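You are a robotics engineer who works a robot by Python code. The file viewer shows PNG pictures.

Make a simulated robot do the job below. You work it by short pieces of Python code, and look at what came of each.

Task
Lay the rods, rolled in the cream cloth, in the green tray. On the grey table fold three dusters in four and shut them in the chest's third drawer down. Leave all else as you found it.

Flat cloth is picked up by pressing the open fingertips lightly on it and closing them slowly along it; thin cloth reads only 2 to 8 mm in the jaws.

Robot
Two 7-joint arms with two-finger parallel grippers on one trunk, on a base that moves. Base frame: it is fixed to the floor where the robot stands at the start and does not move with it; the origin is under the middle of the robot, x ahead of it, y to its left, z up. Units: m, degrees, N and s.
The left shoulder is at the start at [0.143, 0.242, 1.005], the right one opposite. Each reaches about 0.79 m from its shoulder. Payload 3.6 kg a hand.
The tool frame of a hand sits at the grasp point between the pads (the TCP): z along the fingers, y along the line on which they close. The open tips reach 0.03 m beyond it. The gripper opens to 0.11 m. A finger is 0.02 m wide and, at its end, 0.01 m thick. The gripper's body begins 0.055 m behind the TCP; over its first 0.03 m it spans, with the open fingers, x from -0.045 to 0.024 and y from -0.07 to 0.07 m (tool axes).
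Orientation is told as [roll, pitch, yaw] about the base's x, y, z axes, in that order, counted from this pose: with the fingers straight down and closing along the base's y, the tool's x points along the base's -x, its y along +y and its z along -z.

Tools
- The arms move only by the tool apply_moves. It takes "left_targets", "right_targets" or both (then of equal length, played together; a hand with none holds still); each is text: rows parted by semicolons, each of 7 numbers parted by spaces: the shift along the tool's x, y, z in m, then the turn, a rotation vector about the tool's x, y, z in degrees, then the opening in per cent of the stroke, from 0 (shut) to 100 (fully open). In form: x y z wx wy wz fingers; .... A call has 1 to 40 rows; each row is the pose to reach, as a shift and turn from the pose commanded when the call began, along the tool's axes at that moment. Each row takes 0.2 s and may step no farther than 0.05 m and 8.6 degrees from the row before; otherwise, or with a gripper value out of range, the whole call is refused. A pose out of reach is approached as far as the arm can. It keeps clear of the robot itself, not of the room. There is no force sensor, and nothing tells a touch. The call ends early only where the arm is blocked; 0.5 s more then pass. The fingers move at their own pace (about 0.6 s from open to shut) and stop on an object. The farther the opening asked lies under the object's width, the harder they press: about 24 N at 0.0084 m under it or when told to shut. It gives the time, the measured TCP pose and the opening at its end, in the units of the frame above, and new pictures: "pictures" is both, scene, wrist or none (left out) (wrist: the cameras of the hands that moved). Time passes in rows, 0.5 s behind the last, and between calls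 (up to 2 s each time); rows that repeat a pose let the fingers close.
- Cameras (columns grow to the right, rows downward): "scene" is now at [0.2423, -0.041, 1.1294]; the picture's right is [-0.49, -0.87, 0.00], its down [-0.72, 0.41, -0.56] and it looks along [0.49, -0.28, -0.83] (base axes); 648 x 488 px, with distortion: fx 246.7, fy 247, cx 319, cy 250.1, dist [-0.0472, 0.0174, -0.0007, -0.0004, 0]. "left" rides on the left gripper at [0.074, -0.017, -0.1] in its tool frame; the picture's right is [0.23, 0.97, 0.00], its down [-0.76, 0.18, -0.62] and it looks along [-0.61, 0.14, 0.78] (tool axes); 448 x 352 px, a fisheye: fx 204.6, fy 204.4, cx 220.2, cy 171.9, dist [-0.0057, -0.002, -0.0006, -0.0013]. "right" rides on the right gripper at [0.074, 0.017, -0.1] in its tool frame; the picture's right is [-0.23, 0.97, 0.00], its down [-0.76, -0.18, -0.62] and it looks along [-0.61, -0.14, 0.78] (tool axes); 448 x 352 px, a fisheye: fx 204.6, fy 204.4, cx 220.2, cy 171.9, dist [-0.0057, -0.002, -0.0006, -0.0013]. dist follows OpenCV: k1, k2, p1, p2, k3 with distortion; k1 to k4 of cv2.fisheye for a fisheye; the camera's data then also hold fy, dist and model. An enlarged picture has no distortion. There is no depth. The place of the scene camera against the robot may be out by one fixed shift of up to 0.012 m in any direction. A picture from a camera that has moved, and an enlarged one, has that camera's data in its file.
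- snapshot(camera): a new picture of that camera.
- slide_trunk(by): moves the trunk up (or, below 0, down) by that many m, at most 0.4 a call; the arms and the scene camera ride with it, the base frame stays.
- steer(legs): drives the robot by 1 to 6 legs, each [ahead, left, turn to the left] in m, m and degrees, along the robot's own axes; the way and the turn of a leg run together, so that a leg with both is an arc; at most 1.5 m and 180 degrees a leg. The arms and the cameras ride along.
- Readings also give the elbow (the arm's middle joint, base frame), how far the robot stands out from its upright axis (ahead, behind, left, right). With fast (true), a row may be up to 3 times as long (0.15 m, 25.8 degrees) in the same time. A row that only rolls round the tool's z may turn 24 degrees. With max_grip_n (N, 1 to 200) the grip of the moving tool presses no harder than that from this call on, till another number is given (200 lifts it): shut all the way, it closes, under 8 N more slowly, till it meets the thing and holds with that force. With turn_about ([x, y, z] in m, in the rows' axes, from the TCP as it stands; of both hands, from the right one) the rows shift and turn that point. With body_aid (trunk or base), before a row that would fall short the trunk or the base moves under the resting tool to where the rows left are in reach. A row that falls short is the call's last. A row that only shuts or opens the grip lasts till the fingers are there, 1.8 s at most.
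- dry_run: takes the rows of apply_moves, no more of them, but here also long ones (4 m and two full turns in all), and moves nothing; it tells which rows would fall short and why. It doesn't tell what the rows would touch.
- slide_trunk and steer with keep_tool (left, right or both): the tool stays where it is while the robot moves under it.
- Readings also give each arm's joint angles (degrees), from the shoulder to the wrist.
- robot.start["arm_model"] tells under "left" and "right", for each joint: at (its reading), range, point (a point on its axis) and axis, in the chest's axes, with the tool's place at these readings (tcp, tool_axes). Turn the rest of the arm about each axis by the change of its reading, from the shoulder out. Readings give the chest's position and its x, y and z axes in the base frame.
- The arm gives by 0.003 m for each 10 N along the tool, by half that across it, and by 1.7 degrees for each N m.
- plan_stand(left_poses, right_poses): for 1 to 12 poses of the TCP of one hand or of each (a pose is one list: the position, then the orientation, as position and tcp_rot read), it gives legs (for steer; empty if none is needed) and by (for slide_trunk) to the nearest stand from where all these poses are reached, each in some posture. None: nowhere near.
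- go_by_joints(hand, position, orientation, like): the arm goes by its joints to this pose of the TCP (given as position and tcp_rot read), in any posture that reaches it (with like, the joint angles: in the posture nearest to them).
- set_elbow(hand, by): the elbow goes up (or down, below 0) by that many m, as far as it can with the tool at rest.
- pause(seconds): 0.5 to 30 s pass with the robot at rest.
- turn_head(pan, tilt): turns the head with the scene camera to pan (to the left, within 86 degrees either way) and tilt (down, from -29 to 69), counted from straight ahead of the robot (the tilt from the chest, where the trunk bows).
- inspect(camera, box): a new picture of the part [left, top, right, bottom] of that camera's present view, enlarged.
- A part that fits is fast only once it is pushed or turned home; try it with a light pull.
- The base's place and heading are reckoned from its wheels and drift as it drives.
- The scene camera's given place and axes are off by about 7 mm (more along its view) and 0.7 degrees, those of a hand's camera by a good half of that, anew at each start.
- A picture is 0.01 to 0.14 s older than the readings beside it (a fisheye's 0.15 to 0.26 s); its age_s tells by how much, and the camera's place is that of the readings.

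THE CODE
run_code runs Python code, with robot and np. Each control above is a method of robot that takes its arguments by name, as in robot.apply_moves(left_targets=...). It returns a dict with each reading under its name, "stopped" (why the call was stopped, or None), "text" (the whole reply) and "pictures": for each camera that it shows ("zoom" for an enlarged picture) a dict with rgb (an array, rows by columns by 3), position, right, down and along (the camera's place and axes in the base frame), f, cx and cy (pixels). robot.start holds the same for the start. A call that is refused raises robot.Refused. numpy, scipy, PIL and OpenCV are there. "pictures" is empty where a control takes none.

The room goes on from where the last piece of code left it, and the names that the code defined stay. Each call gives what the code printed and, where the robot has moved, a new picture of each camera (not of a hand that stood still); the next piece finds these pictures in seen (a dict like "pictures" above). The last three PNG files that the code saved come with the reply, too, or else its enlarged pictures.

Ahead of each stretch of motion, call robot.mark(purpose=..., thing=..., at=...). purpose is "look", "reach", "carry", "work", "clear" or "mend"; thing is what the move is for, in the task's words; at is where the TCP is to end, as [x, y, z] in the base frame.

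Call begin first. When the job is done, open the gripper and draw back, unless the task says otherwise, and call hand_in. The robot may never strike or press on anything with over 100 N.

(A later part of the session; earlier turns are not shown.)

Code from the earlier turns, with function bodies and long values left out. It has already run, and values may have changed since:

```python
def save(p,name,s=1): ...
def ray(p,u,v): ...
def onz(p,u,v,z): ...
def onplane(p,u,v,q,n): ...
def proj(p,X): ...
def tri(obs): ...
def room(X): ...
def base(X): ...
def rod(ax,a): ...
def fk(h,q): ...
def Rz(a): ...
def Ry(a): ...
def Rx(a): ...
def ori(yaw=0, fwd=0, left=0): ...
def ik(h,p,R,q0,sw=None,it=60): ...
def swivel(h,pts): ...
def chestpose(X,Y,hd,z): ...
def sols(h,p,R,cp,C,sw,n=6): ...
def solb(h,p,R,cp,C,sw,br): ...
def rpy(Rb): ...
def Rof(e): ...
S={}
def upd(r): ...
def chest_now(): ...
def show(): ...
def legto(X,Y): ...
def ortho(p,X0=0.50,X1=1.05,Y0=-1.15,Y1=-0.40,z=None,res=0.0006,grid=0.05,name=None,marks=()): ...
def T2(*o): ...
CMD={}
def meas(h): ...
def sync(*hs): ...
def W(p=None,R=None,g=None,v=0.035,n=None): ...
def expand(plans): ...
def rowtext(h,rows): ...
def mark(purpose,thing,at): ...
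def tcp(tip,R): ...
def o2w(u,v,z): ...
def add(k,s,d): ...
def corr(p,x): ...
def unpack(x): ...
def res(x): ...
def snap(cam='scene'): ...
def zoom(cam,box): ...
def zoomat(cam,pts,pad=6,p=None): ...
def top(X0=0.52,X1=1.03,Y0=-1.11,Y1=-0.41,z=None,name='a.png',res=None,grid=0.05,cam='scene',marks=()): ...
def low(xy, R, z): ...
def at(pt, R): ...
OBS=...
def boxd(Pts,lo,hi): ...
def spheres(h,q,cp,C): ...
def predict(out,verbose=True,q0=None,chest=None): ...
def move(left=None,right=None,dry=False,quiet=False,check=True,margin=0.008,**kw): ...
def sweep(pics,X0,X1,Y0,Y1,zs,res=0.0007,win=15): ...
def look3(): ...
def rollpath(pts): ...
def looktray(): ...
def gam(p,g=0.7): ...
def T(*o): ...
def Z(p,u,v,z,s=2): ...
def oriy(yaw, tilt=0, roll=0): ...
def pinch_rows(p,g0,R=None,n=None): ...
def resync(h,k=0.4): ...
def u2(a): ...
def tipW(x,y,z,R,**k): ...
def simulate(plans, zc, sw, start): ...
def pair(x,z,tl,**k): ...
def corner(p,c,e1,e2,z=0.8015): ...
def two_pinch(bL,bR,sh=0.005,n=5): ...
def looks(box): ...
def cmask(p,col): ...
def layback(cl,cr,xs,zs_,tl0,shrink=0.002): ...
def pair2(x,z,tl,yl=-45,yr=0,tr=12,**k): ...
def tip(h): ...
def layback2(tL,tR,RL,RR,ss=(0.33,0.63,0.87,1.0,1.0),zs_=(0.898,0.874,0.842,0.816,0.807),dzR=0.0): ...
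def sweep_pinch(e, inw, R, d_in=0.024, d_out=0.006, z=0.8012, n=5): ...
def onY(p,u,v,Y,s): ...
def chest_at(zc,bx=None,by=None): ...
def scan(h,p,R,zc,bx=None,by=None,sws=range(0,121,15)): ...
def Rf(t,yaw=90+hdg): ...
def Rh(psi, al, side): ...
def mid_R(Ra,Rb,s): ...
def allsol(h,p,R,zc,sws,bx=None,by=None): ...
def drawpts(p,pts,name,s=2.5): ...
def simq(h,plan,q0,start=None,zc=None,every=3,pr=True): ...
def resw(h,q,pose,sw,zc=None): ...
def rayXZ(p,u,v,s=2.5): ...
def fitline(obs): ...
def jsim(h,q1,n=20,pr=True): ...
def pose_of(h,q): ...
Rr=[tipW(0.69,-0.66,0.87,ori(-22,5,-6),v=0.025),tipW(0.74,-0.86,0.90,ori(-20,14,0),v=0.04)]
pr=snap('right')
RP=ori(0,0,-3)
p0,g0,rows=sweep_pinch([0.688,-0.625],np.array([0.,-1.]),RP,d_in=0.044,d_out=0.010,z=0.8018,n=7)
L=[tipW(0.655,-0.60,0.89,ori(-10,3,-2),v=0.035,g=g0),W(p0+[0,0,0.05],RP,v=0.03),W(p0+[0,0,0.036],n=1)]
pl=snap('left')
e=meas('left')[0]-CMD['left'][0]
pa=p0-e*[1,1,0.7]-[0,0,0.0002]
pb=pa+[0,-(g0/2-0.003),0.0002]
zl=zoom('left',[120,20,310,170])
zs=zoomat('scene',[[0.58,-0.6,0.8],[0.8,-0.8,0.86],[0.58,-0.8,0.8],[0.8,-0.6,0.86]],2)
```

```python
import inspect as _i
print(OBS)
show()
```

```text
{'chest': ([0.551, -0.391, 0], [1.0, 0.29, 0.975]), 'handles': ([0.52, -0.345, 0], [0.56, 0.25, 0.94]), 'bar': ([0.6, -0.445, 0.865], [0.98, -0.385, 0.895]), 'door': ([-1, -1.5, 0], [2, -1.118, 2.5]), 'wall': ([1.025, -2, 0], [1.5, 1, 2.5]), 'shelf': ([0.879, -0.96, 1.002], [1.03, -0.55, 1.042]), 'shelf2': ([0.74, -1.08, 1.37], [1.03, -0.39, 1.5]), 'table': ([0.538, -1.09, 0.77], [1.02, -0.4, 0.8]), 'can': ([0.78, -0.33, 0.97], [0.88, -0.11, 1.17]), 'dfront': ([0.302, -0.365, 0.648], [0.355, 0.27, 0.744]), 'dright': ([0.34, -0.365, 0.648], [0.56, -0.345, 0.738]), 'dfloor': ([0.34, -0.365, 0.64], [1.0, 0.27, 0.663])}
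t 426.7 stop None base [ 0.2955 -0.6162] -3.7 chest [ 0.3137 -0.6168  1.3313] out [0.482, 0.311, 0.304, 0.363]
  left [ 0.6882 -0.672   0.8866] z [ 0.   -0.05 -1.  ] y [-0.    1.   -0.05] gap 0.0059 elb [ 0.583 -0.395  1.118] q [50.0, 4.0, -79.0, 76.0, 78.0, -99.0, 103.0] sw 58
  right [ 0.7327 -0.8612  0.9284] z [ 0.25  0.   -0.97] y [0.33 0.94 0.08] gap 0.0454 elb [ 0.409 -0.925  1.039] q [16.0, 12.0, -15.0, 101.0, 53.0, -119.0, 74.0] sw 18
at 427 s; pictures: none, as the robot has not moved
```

```python
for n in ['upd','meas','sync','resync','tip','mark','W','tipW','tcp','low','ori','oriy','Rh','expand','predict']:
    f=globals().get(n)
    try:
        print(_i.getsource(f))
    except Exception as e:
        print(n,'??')
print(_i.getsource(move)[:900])
p=snap('scene');save(gam(p),'a.png',2)
top(0.52,1.03,-1.11,-0.41,name='b.png')
```

```text
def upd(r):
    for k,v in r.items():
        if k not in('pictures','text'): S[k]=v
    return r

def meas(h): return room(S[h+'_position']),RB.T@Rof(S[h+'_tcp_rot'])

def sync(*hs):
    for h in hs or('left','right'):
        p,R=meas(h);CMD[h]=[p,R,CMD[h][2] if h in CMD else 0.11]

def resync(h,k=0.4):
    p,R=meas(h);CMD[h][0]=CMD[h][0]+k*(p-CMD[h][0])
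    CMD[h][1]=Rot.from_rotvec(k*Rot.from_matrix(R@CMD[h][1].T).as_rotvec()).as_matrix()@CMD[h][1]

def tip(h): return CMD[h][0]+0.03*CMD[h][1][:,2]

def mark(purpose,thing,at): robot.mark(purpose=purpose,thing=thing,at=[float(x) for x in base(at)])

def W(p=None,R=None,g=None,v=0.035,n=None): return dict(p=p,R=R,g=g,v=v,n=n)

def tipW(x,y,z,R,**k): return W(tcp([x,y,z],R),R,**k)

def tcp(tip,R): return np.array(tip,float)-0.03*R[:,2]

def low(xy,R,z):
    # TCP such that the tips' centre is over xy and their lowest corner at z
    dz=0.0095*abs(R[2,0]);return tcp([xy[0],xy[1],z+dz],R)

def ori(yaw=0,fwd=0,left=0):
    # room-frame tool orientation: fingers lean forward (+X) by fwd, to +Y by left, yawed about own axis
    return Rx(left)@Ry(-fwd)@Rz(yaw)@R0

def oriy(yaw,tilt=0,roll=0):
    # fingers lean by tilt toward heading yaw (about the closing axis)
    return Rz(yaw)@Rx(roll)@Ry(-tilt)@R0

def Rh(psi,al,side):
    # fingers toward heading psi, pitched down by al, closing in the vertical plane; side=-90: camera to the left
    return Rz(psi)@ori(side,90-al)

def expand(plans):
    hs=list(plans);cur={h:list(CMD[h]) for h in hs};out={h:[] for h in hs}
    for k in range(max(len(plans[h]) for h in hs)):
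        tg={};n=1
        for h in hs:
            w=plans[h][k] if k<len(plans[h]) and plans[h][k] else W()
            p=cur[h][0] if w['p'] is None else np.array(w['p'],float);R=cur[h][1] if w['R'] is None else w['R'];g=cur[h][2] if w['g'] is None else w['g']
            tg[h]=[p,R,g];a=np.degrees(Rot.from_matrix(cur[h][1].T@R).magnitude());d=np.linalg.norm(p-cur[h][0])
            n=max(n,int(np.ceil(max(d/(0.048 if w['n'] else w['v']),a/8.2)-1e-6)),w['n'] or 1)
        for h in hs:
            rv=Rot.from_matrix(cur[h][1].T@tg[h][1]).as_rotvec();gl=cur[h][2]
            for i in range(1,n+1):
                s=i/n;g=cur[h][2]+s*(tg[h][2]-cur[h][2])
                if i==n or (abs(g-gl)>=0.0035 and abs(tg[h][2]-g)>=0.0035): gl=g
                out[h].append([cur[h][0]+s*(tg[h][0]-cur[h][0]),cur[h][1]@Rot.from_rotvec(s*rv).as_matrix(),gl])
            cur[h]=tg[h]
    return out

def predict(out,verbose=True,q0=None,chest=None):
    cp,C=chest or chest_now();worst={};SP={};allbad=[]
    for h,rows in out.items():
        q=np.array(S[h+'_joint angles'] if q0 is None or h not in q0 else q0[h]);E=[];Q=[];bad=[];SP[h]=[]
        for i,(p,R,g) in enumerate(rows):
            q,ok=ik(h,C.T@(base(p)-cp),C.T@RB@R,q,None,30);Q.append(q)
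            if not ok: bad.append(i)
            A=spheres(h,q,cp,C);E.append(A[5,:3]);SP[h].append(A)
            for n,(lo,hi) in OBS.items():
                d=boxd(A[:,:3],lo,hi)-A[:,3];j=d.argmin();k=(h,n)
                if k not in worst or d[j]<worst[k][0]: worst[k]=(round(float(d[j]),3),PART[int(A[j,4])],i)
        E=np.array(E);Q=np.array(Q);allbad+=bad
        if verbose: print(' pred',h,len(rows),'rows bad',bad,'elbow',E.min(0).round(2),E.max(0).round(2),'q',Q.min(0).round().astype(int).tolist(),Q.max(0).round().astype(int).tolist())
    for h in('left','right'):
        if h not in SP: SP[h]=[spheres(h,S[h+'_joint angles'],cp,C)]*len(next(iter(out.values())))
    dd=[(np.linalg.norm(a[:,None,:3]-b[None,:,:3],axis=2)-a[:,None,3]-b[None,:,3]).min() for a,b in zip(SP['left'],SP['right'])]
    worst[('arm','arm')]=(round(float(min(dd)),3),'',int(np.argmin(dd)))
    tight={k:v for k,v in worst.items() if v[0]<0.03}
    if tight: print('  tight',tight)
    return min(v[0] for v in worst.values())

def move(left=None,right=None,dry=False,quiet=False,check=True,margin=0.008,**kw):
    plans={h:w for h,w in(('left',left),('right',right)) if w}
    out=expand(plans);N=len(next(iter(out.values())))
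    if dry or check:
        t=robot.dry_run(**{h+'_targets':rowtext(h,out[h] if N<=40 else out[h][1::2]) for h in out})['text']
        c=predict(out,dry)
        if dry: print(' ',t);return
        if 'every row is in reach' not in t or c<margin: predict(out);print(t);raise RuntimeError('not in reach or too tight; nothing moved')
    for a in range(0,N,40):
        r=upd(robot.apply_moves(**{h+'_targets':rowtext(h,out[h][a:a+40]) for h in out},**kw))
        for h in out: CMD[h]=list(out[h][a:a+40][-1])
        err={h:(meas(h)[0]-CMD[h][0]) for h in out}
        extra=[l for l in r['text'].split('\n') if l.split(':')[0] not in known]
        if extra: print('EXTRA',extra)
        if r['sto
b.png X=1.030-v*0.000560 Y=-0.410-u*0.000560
at 427 s; pictures: a.png, b.png
```

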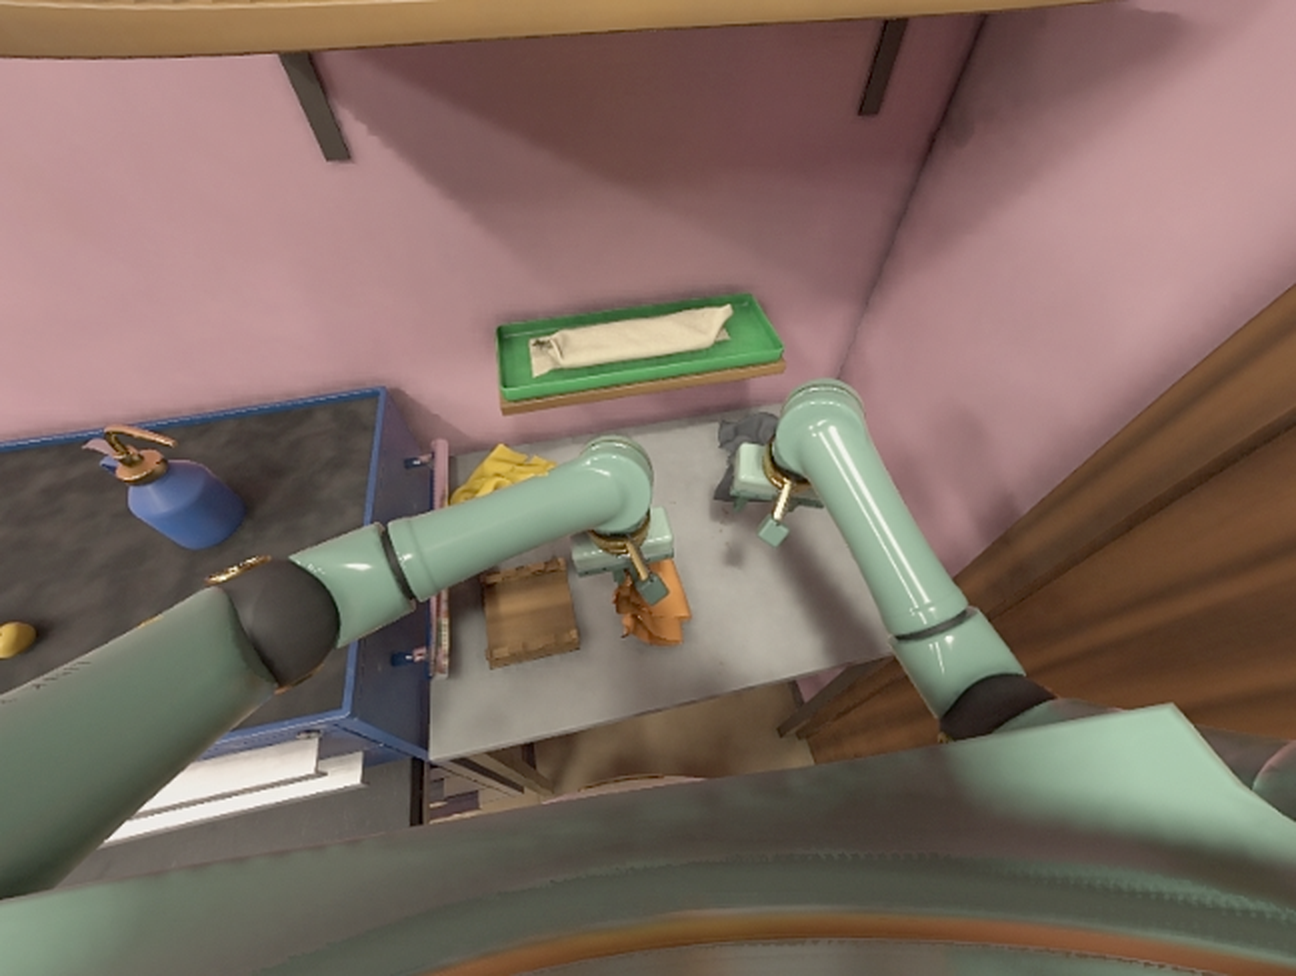

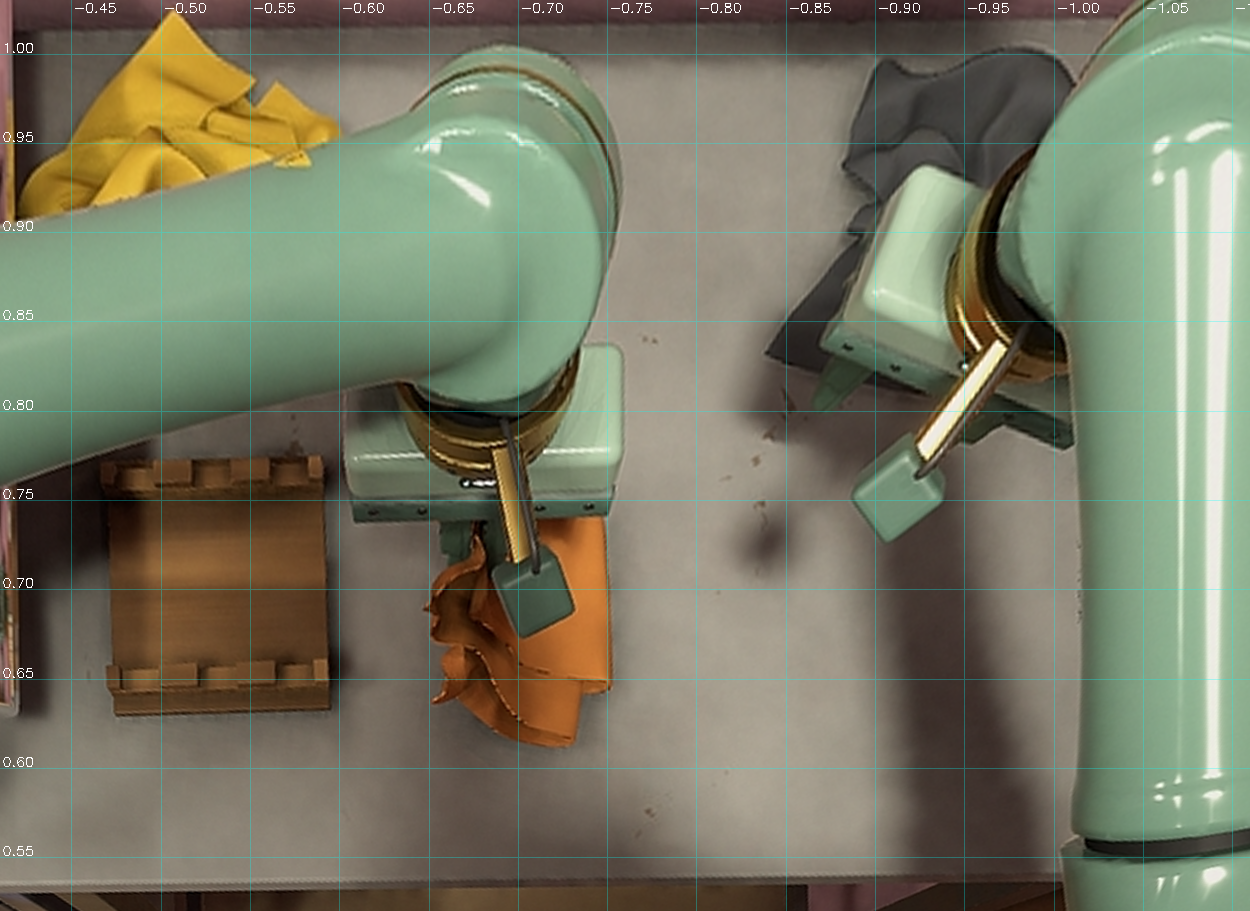

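```python
CMD['left'][2]=0.0
mark('carry','orange duster',[0.62,-0.65,0.98])
Rl=ori(0,0,-3)
move(left=[tipW(0.686,-0.672,0.905,Rl),tipW(0.665,-0.668,0.942,ori(-4,0,-2)),tipW(0.625,-0.652,0.95,ori(-14,0,0))])
p=snap('scene');z=zoomat('scene',[[0.52,-0.56,0.8],[0.75,-0.78,0.8],[0.52,-0.78,0.98],[0.72,-0.56,0.98]]);save(gam(z),'a.png',1.5)
save(gam(snap('right')),'b.png',2);save(gam(snap('left')),'c.png',2)
```

```text
left at [ 0.6269 -0.6531  0.9786] err mm [ 1.9 -1.1 -1.4] rot [-0.2 -0.1  0.1] gap 0.0059 elb [ 0.6  -0.36  1.15] q [58, 10, -83, 102, 96, -119, 117] chest z 1.3313
at 429 s; pictures: scene, left, a.png, b.png, c.png
```

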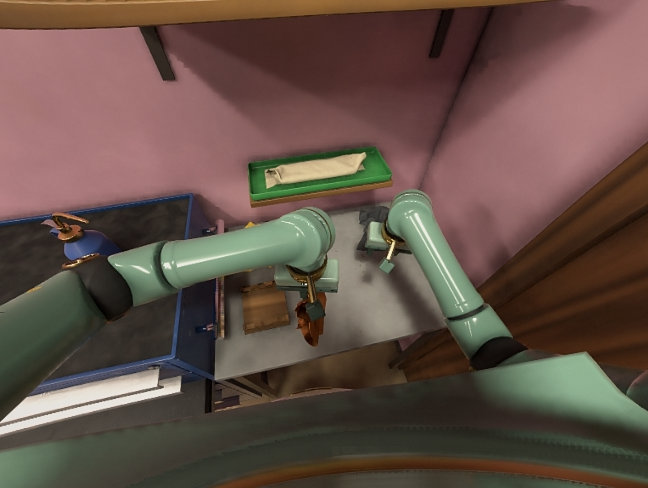

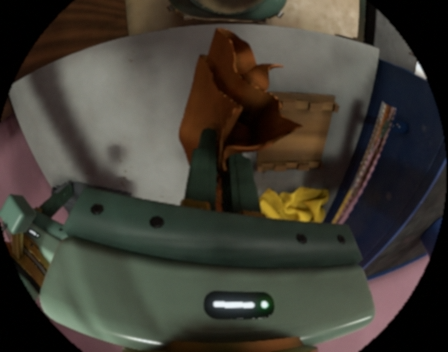

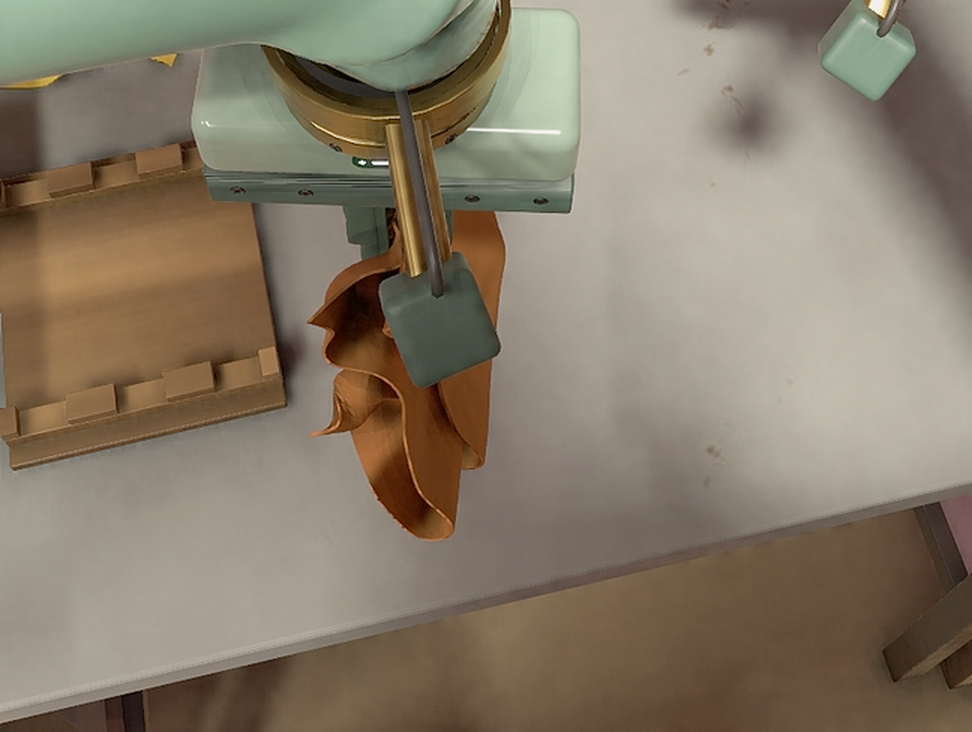

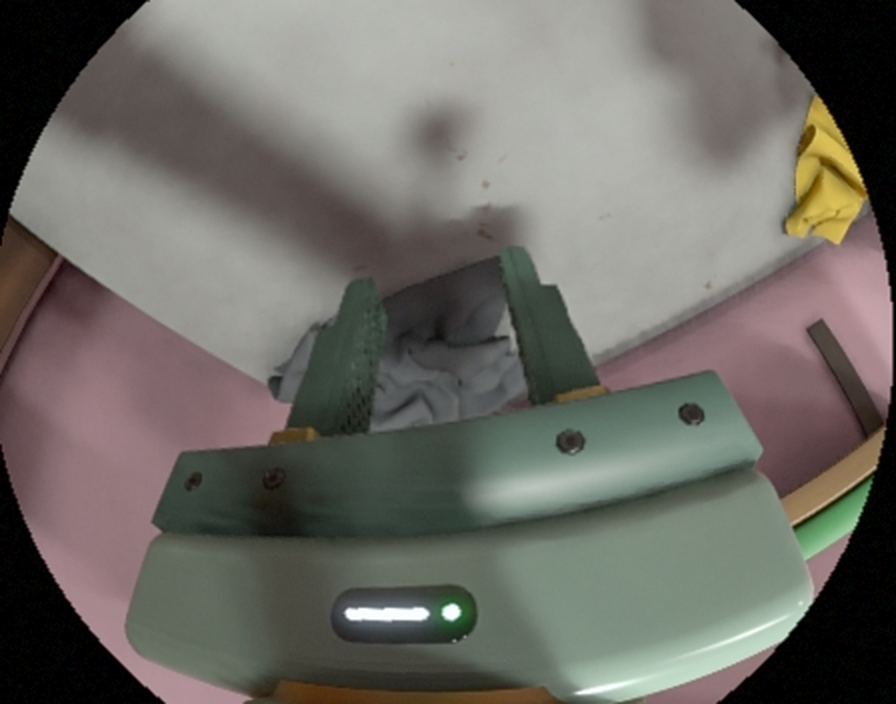

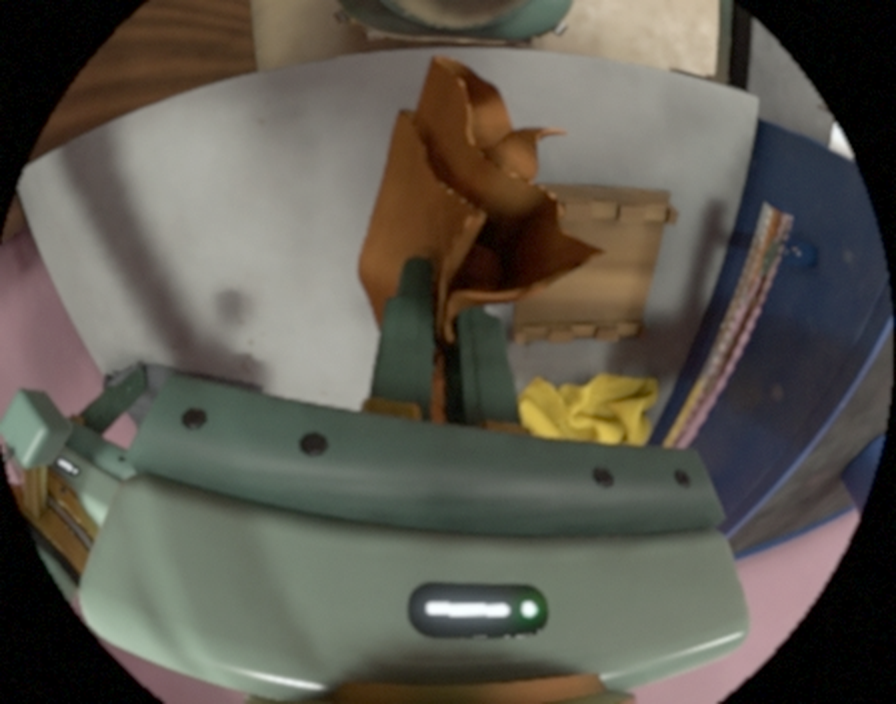

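```python
mark('carry','orange duster',[0.452,0.052,0.707])
pl=[tipW(0.575,-0.61,0.955,ori(-48,-3)),tipW(0.535,-0.57,0.955,ori(-72,-4)),tipW(0.478,-0.495,0.91,ori(-45,0)),tipW(0.462,-0.465,0.87,ori(-36,2))]
move(left=pl,dry=True)
```

```text
pred left 14 rows bad [] elbow [ 0.47 -0.35  1.12] [ 0.61 -0.18  1.15] q [29, 12, -92, 105, 58, -124, 72] [57, 47, -83, 139, 100, -109, 112]
  every row is in reach
at 429 s; pictures: scene
```

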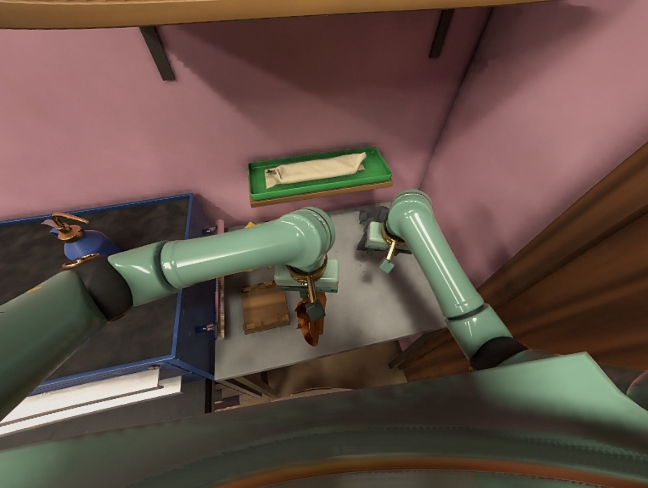

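```python
move(left=pl)
ez=room(S['left_elbow'])[2];print(ez)
r=upd(robot.set_elbow(hand='left',by=float(1.045-ez)));sync('left');CMD['left'][2]=0.0;show()
pl2=[tipW(0.44,-0.41,0.835,ori(-15)),tipW(0.44,-0.33,0.805,ori(0,0,-8)),tipW(0.447,-0.26,0.765,ori(0,0,-15)),tipW(0.45,-0.20,0.722,ori(0,0,-15)),tipW(0.45,-0.16,0.712,ori(0,0,-15))]
move(left=pl2,dry=True)
save(gam(snap('left')),'c.png',2)
```

```text
left at [ 0.4588 -0.4652  0.9023] err mm [-2.1 -0.2  2.3] rot [ 0.3 -0.2 -0.2] gap 0.0058 elb [ 0.57 -0.22  1.18] q [61, 38, -125, 137, 58, -95, 111] chest z 1.3317
1.1763
t 435.5 stop None base [ 0.2955 -0.6162] -3.7 chest [ 0.3139 -0.6164  1.3311] out [0.483, 0.311, 0.463, 0.362]
  left [ 0.46   -0.4654  0.9018] z [ 0.03 -0.   -1.  ] y [0.59 0.81 0.02] gap 0.0058 elb [ 0.297 -0.227  1.059] q [-15.0, 32.0, -44.0, 137.0, 52.0, -126.0, 66.0] sw 20
  right [ 0.7329 -0.8605  0.9281] z [ 0.25 -0.   -0.97] y [0.33 0.94 0.08] gap 0.0454 elb [ 0.408 -0.924  1.038] q [16.0, 12.0, -15.0, 101.0, 53.0, -119.0, 74.0] sw 18
 pred left 14 rows bad [] elbow [ 0.27 -0.21  1.07] [ 0.31 -0.09  1.2 ] q [-37, 35, -42, 79, 45, -119, -6] [-18, 66, -22, 136, 99, -35, 72]
  tight {('left', 'handles'): (0.015, 'fore', 11)}
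  every row is in reach
at 436 s; pictures: scene, left, c.png
```

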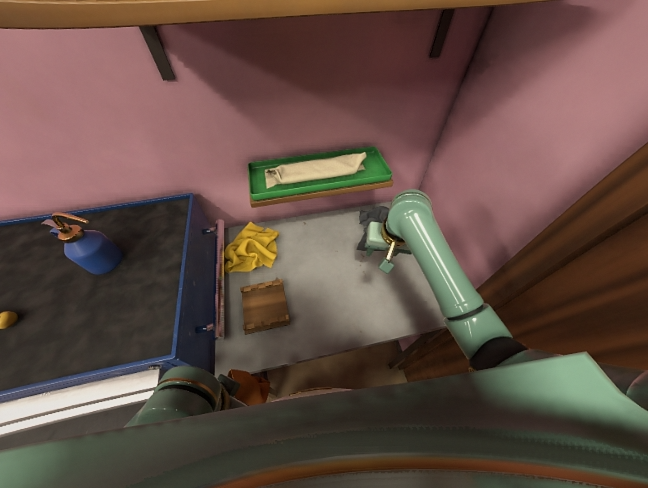

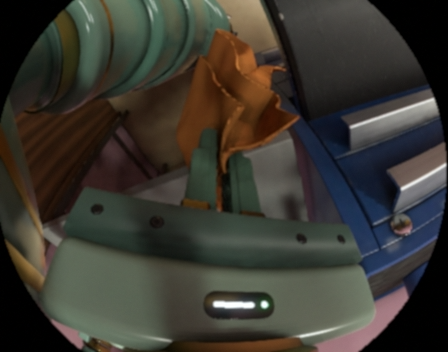

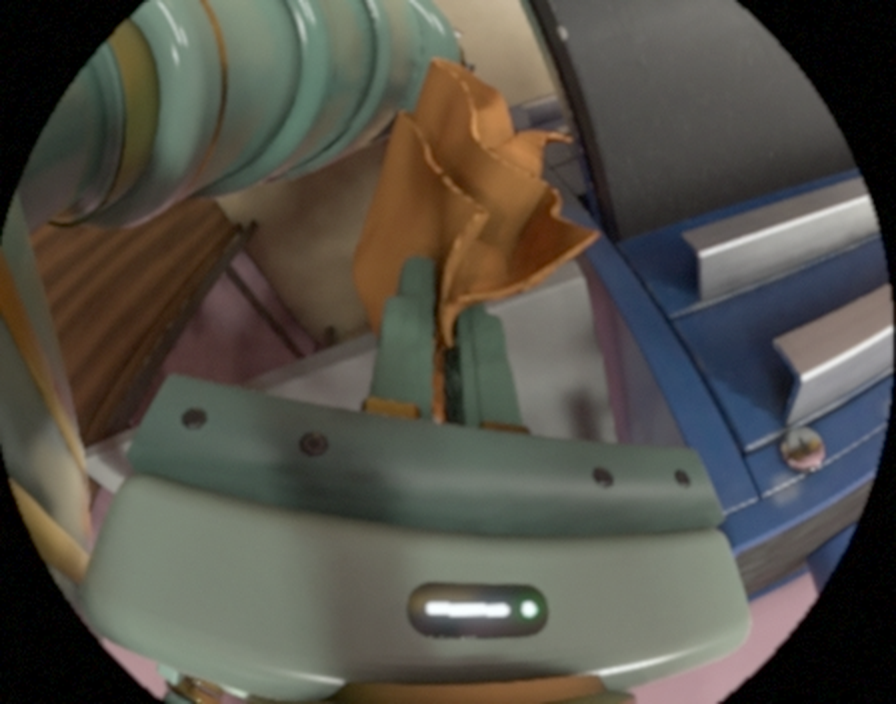

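```python
move(left=pl2+[tipW(0.45,-0.08,0.70,ori(-4,2,-4))])
p=snap('left');save(gam(p),'c.png',2)
```

```text
tight {('left', 'handles'): (0.015, 'fore', 11)}
left at [ 0.4514 -0.0766  0.728 ] err mm [ 2.4  1.3 -1.9] rot [-0.2 -0.1  0. ] gap 0.0059 elb [ 0.31 -0.11  1.17] q [-25, 61, -27, 70, 91, -33, -10] chest z 1.3312
at 439 s; pictures: scene, left, c.png
```

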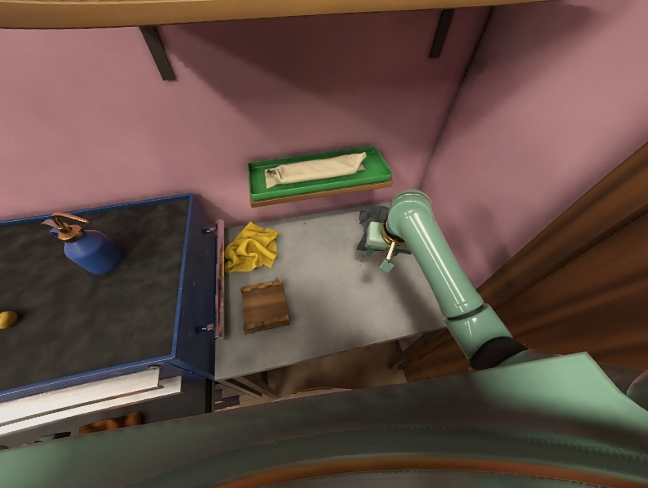

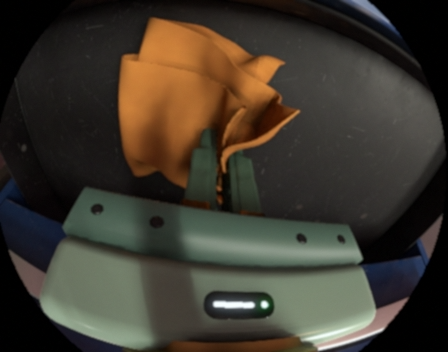

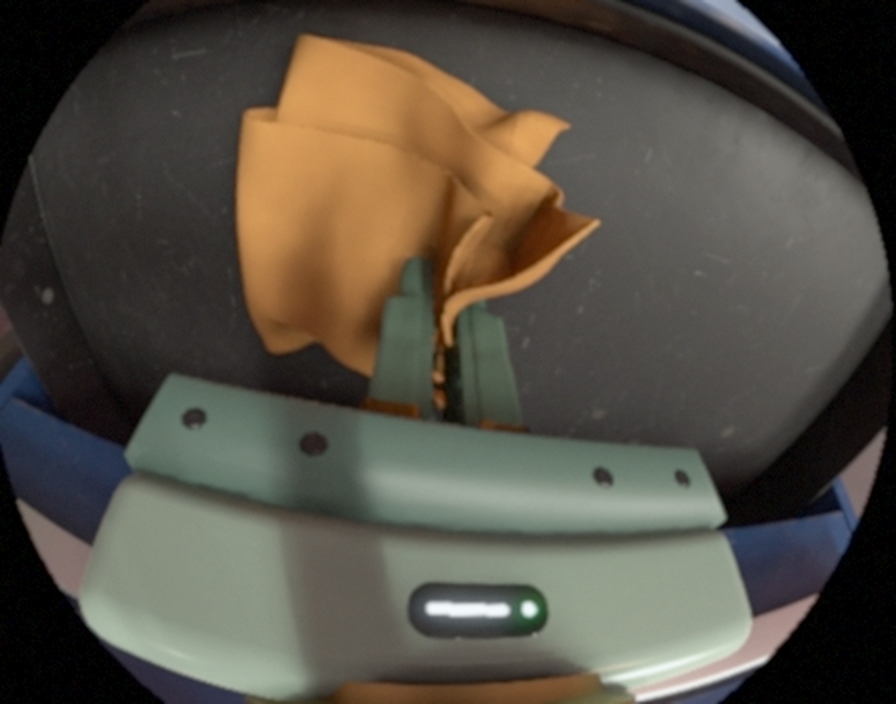

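```python
move(left=[tipW(0.452,0.02,0.688,ori(-8,4,12)),tipW(0.452,0.052,0.675,ori(-8,4,19),v=0.02)])
p=snap('left');save(gam(p),'c.png',2)
```

```text
tight {('left', 'handles'): (0.024, 'fore', 0), ('left', 'dfront'): (0.027, 'cam', 4)}
left at [0.452  0.0418 0.7016] err mm [ 2.1 -0.5 -1.7] rot [ 0.  -0.1 -0.2] gap 0.0059 elb [ 0.34 -0.14  1.13] q [-12, 52, -30, 43, 62, -24, -8] chest z 1.3312
at 441 s; pictures: scene, left, c.png
```

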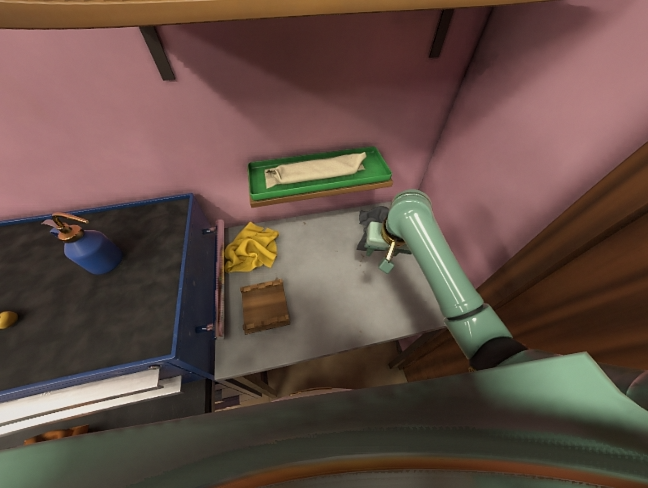

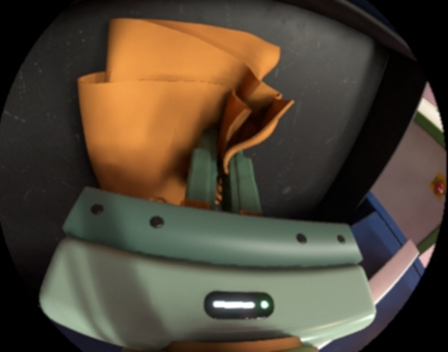

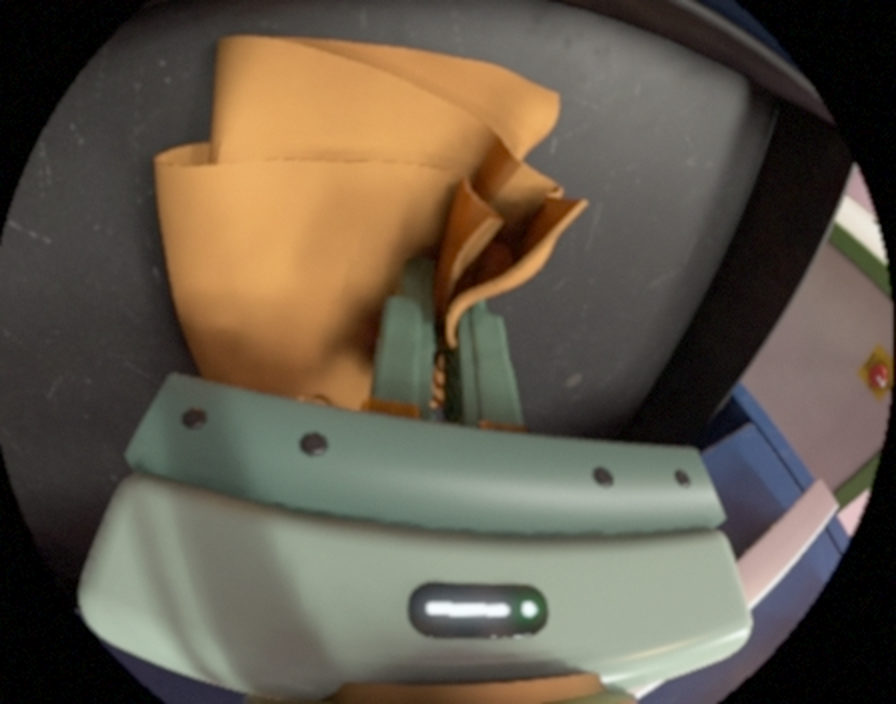

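```python
mark('clear','orange duster',[0.45,0.03,0.79])
Ra=ori(-8,4,19)
pl=[tipW(0.455,0.072,0.679,Ra,g=0.052,n=4),tipW(0.456,0.088,0.70,Ra,v=0.02),tipW(0.453,0.07,0.745,Ra),tipW(0.45,0.02,0.775,ori(-6,3,8))]
move(left=pl,dry=True)
```

```text
pred left 10 rows bad [] elbow [ 0.32 -0.14  1.12] [ 0.35 -0.07  1.26] q [-35, 51, -31, 35, 60, -25, -25] [-8, 80, -28, 77, 83, -20, 11]
  tight {('left', 'handles'): (0.023, 'hand', 5), ('left', 'dfront'): (0.028, 'cam', 0)}
  every row is in reach
at 441 s; pictures: scene
```

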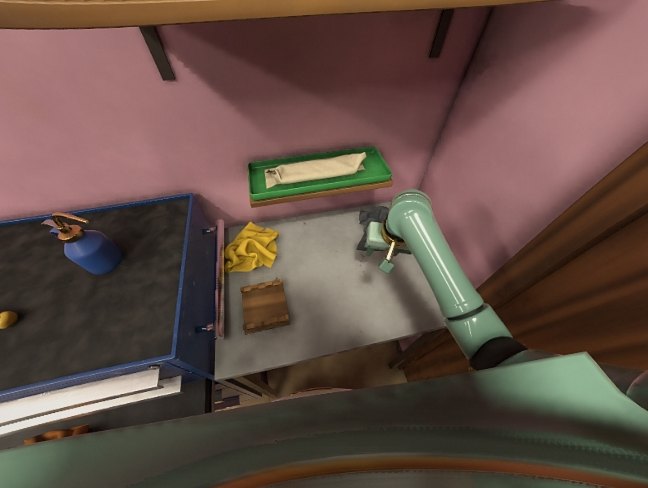

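```python
move(left=pl)
p=snap('left');save(gam(p),'c.png',2)
ortho(p,0.34,0.58,-0.16,0.18,0.668,0.0003,0.05,'b.png')
```

```text
tight {('left', 'handles'): (0.023, 'hand', 5), ('left', 'dfront'): (0.028, 'cam', 0)}
left at [0.4498 0.0164 0.8058] err mm [1.4 0.5 1.1] rot [ 0.2 -0.2 -0. ] gap 0.0524 elb [ 0.34 -0.07  1.26] q [-38, 79, -27, 78, 81, -21, 5] chest z 1.3311
at 443 s; pictures: scene, left, c.png, b.png
```

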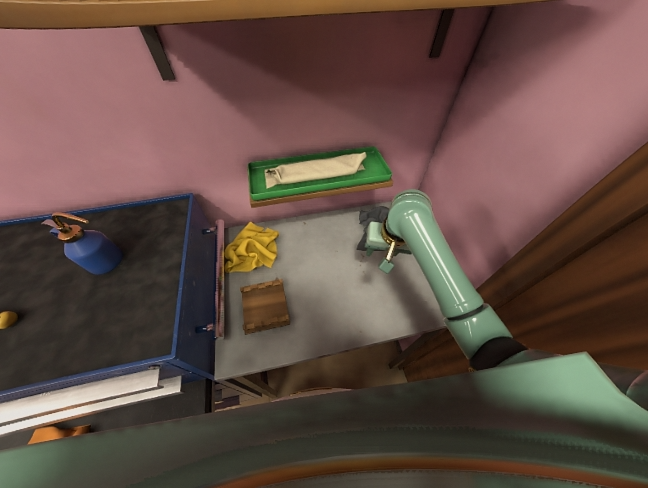

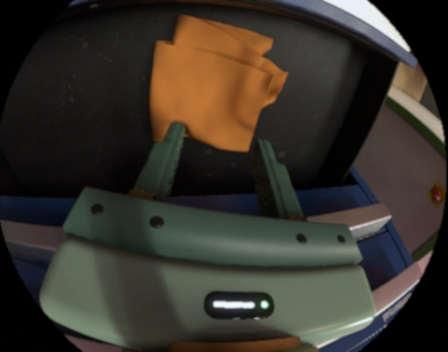

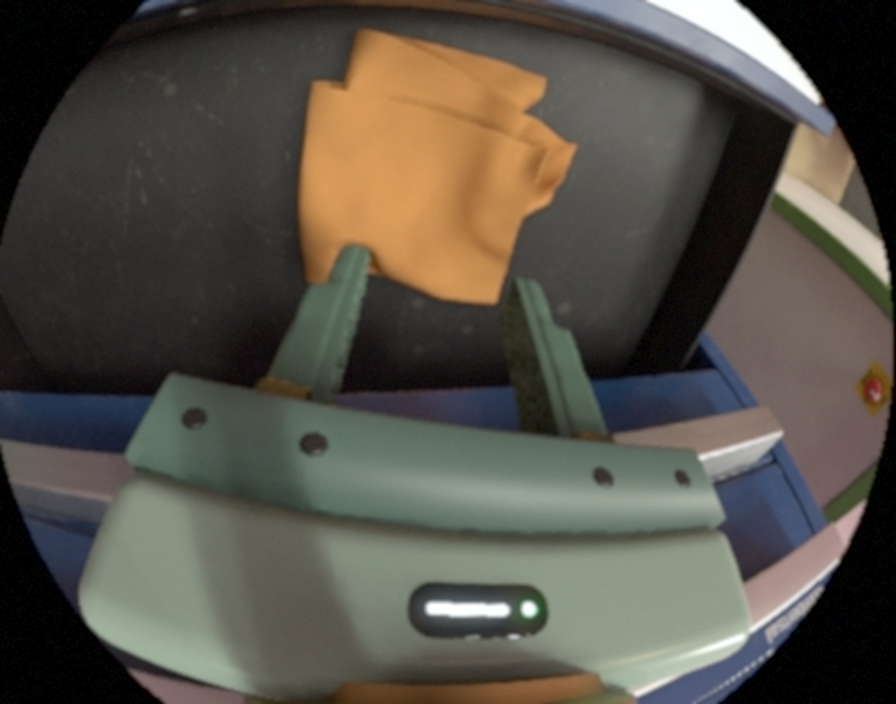

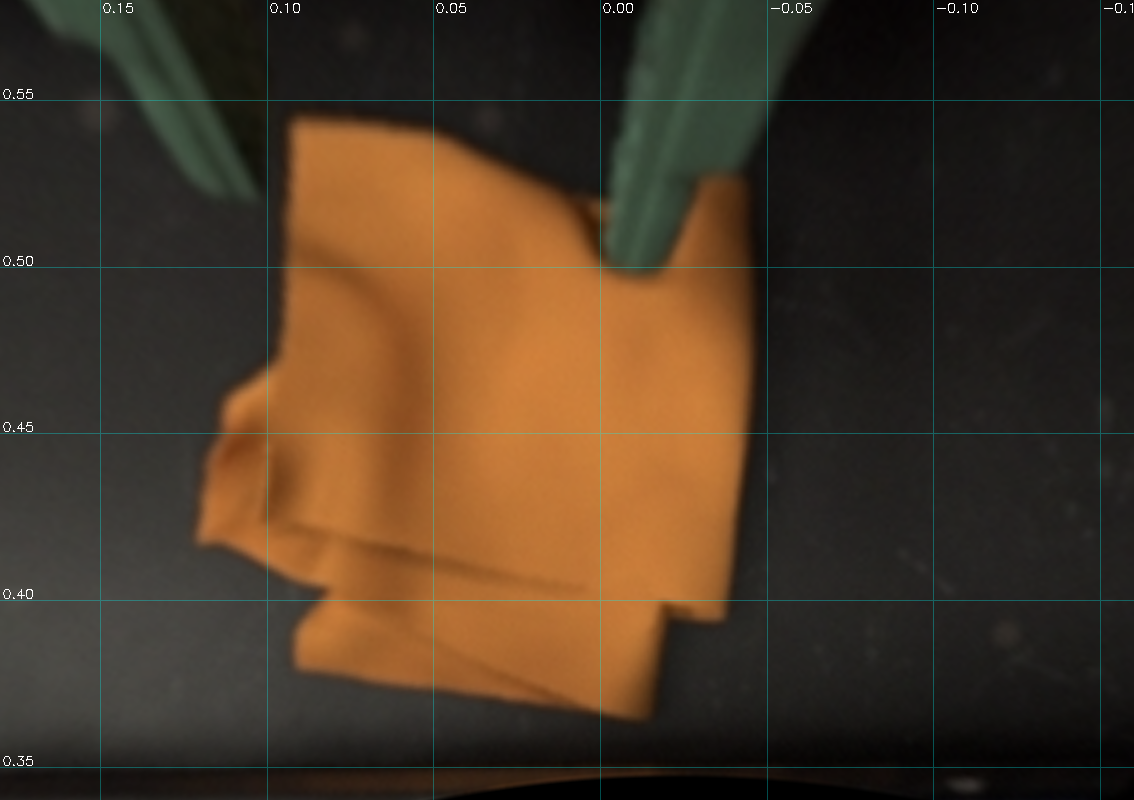

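```python
p=snap('right');
ortho(dict(p,rgb=gam(p,0.6)),0.74,1.03,-1.11,-0.76,0.8015,0.0004,0.05,'a.png')
p2=zoomat('scene',[[0.78,-0.8,0.8],[1.02,-0.8,0.8],[1.02,-1.1,0.8],[0.78,-1.1,0.8]])
ortho(dict(p2,rgb=gam(p2,0.55)),0.74,1.03,-1.11,-0.76,0.8015,0.0004,0.05,'b.png')
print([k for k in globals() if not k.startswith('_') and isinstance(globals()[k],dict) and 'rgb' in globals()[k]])
```

```text
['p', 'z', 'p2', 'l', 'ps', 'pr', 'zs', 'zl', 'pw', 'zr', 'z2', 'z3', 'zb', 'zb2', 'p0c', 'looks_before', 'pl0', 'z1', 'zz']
at 443 s; pictures: a.png, b.png
```

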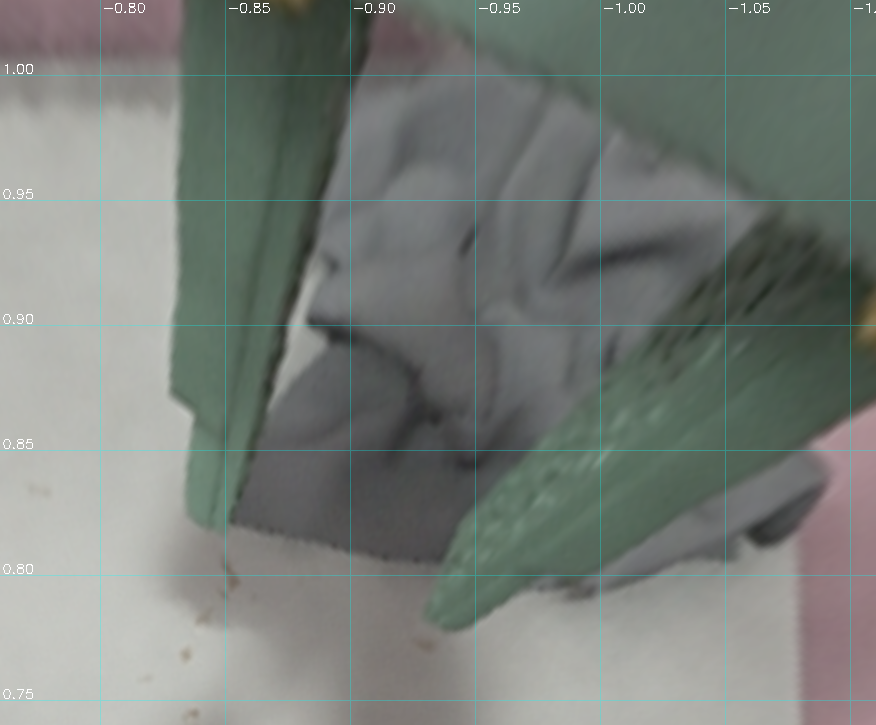

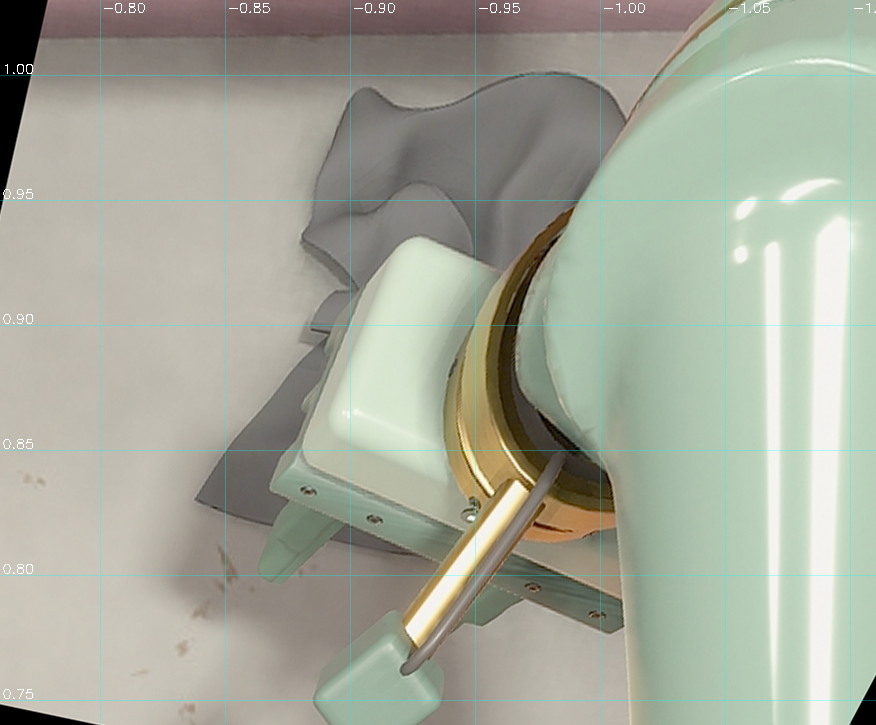

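```python
cp,C=chest_now()
for h in('left','right'): print(h,spheres(h,S[h+'_joint angles'],cp,C)[:,:4].round(3).tolist())
for zc in(1.33,1.28,1.24):
  for yaw,tl in((-70,40),(-60,45),(-50,45),(-45,55),(-55,55)):
    R=oriy(yaw,tl);print(zc,yaw,tl);allsol('left',low([0.838,-0.862],R,0.8003),R,zc,(30,50,70))
```

```text
left [[0.348, -0.376, 1.33, 0.06], [0.347, -0.315, 1.316, 0.06], [0.345, -0.254, 1.302, 0.06], [0.344, -0.193, 1.288, 0.06], [0.343, -0.132, 1.274, 0.06], [0.341, -0.071, 1.26, 0.06], [0.356, -0.062, 1.22, 0.047], [0.373, -0.052, 1.175, 0.047], [0.389, -0.042, 1.13, 0.047], [0.406, -0.032, 1.085, 0.047], [0.423, -0.022, 1.039, 0.047], [0.44, -0.012, 0.994, 0.055], [0.442, -0.005, 0.945, 0.043], [0.44, -0.049, 0.867, 0.022], [0.439, -0.053, 0.897, 0.022], [0.446, 0.006, 0.876, 0.022], [0.444, 0.001, 0.905, 0.022], [0.452, 0.06, 0.884, 0.022], [0.45, 0.055, 0.913, 0.022], [0.473, -0.0, 0.896, 0.022], [0.361, -0.007, 0.905, 0.024]]
right [[0.317, -0.859, 1.33, 0.06], [0.336, -0.872, 1.272, 0.06], [0.355, -0.885, 1.214, 0.06], [0.374, -0.898, 1.155, 0.06], [0.392, -0.911, 1.097, 0.06], [0.411, -0.924, 1.038, 0.06], [0.452, -0.914, 1.05, 0.047], [0.498, -0.904, 1.063, 0.047], [0.545, -0.893, 1.075, 0.047], [0.591, -0.883, 1.088, 0.047], [0.637, -0.872, 1.101, 0.047], [0.684, -0.861, 1.114, 0.055], [0.696, -0.862, 1.065, 0.043], [0.695, -0.913, 0.993, 0.022], [0.688, -0.913, 1.022, 0.022], [0.714, -0.862, 0.998, 0.022], [0.706, -0.862, 1.027, 0.022], [0.732, -0.81, 1.002, 0.022], [0.724, -0.81, 1.031, 0.022], [0.734, -0.871, 1.023, 0.022], [0.636, -0.817, 1.014, 0.024]]
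1.33 -70 40
1.33 -60 45
1.33 -50 45
1.33 -45 55
1.33 -55 55
1.28 -70 40
1.28 -60 45
1.28 -50 45
1.28 -45 55
1.28 -55 55
1.24 -70 40
1.24 -60 45
  sw 30 [51, -21, -51, 34, 46, -40, -8] [0.57, -0.52, 1.05] table 0.021 torso 0.19
  sw 50 [56, -18, -68, 34, 57, -35, -1] [0.59, -0.52, 1.06] table 0.02 torso 0.2
  sw 70 [62, -17, -86, 34, 68, -30, 5] [0.6, -0.51, 1.07] table 0.02 torso 0.2
1.24 -50 45
  sw 30 [48, -21, -54, 38, 29, -41, 16] [0.56, -0.53, 1.04] table 0.02 torso 0.18
  sw 50 [54, -18, -71, 38, 38, -38, 26] [0.58, -0.52, 1.05] table 0.02 torso 0.19
  sw 70 [61, -17, -88, 38, 46, -34, 36] [0.6, -0.51, 1.07] table 0.02 torso 0.2
1.24 -45 55
  sw 30 [43, -18, -57, 44, 9, -30, 32] [0.55, -0.51, 1.01] table -0.006 torso 0.18
  sw 50 [50, -15, -74, 44, 11, -30, 50] [0.57, -0.5, 1.03] table -0.006 torso 0.19
  sw 70 [57, -14, -90, 44, 14, -29, 67] [0.59, -0.5, 1.05] table -0.006 torso 0.21
1.24 -55 55
  sw 30 [45, -17, -54, 42, 35, -28, 0] [0.56, -0.5, 1.02] table -0.006 torso 0.19
  sw 50 [51, -13, -71, 42, 36, -23, 16] [0.58, -0.49, 1.03] table -0.006 torso 0.2
  sw 70 [58, -12, -88, 42, 34, -19, 36] [0.6, -0.49, 1.05] table -0.006 torso 0.21
at 443 s; pictures: none, as the robot has not moved
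```

```python
Rg=oriy(-10,22);cg=np.array([0.838,-0.866]);pg=low(cg,Rg,0.8003)
L=[tipW(0.445,-0.12,0.80,ori(-3,1,0),g=0.034),tipW(0.44,-0.25,0.83,ori(0,0,0)),tipW(0.445,-0.36,0.845,ori(-20,2)),tipW(0.47,-0.475,0.865,ori(-44,4))]
Rr=[tipW(0.775,-0.862,0.885,oriy(-16,18),g=0.031),tipW(0.808,-0.864,0.86,oriy(-12,22)),tipW(0.83,-0.866,0.83,Rg),W(pg+[0,0,0.009],Rg)]
move(left=L,right=Rr,dry=True)
```

```text
pred left 16 rows bad [] elbow [ 0.29 -0.22  1.06] [ 0.37 -0.07  1.29] q [-52, 33, -49, 85, 43, -123, 18] [-11, 87, -18, 137, 72, -20, 75]
 pred right 16 rows bad [] elbow [ 0.42 -0.93  1.04] [ 0.48 -0.92  1.07] q [18, 12, -30, 64, 35, -117, 51] [31, 15, -17, 99, 51, -77, 73]
  tight {('left', 'handles'): (0.027, 'hand', 2)}
  every row is in reach
at 443 s; pictures: scene
```

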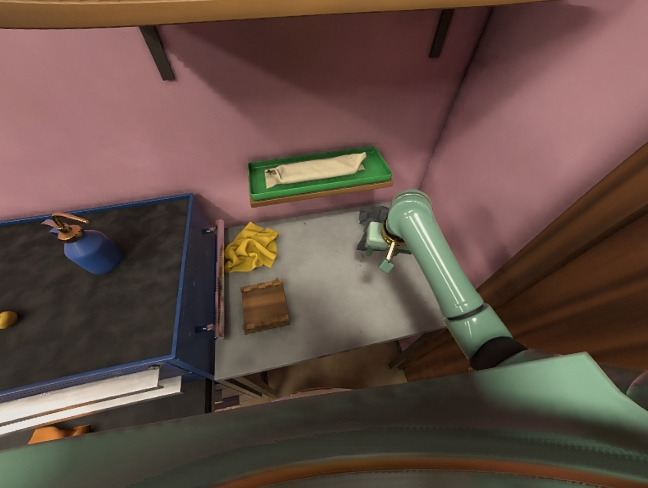

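```python
mark('reach','grey duster',pg)
move(left=L,right=Rr)
p=snap('right');save(gam(p,0.6),'a.png',2)
z=zoomat('scene',[[0.78,-0.8,0.8],[0.9,-0.8,0.8],[0.9,-0.95,0.8],[0.78,-0.95,0.8]]);save(gam(z,0.6),'b.png',1.5)
ortho(dict(p,rgb=gam(p,0.6)),0.78,0.90,-0.94,-0.80,0.8015,0.0002,0.02,'c.png',marks=[cg])
```

```text
tight {('left', 'handles'): (0.027, 'hand', 2)}
left at [ 0.4697 -0.4767  0.8909] err mm [ 1.8 -1.7 -4. ] rot [ 0.1 -0.3  0.2] gap 0.0334 elb [ 0.31 -0.22  1.06] q [-10, 32, -50, 134, 48, -122, 59] chest z 1.3312
right at [ 0.826  -0.8642  0.8379] err mm [-0.9 -0.1 -2.8] rot [-0.3  0.3 -0.2] gap 0.031 elb [ 0.48 -0.92  1.07] q [31, 12, -30, 64, 34, -77, 51] chest z 1.3312
at 448 s; pictures: scene, right, left, a.png, b.png, c.png
```

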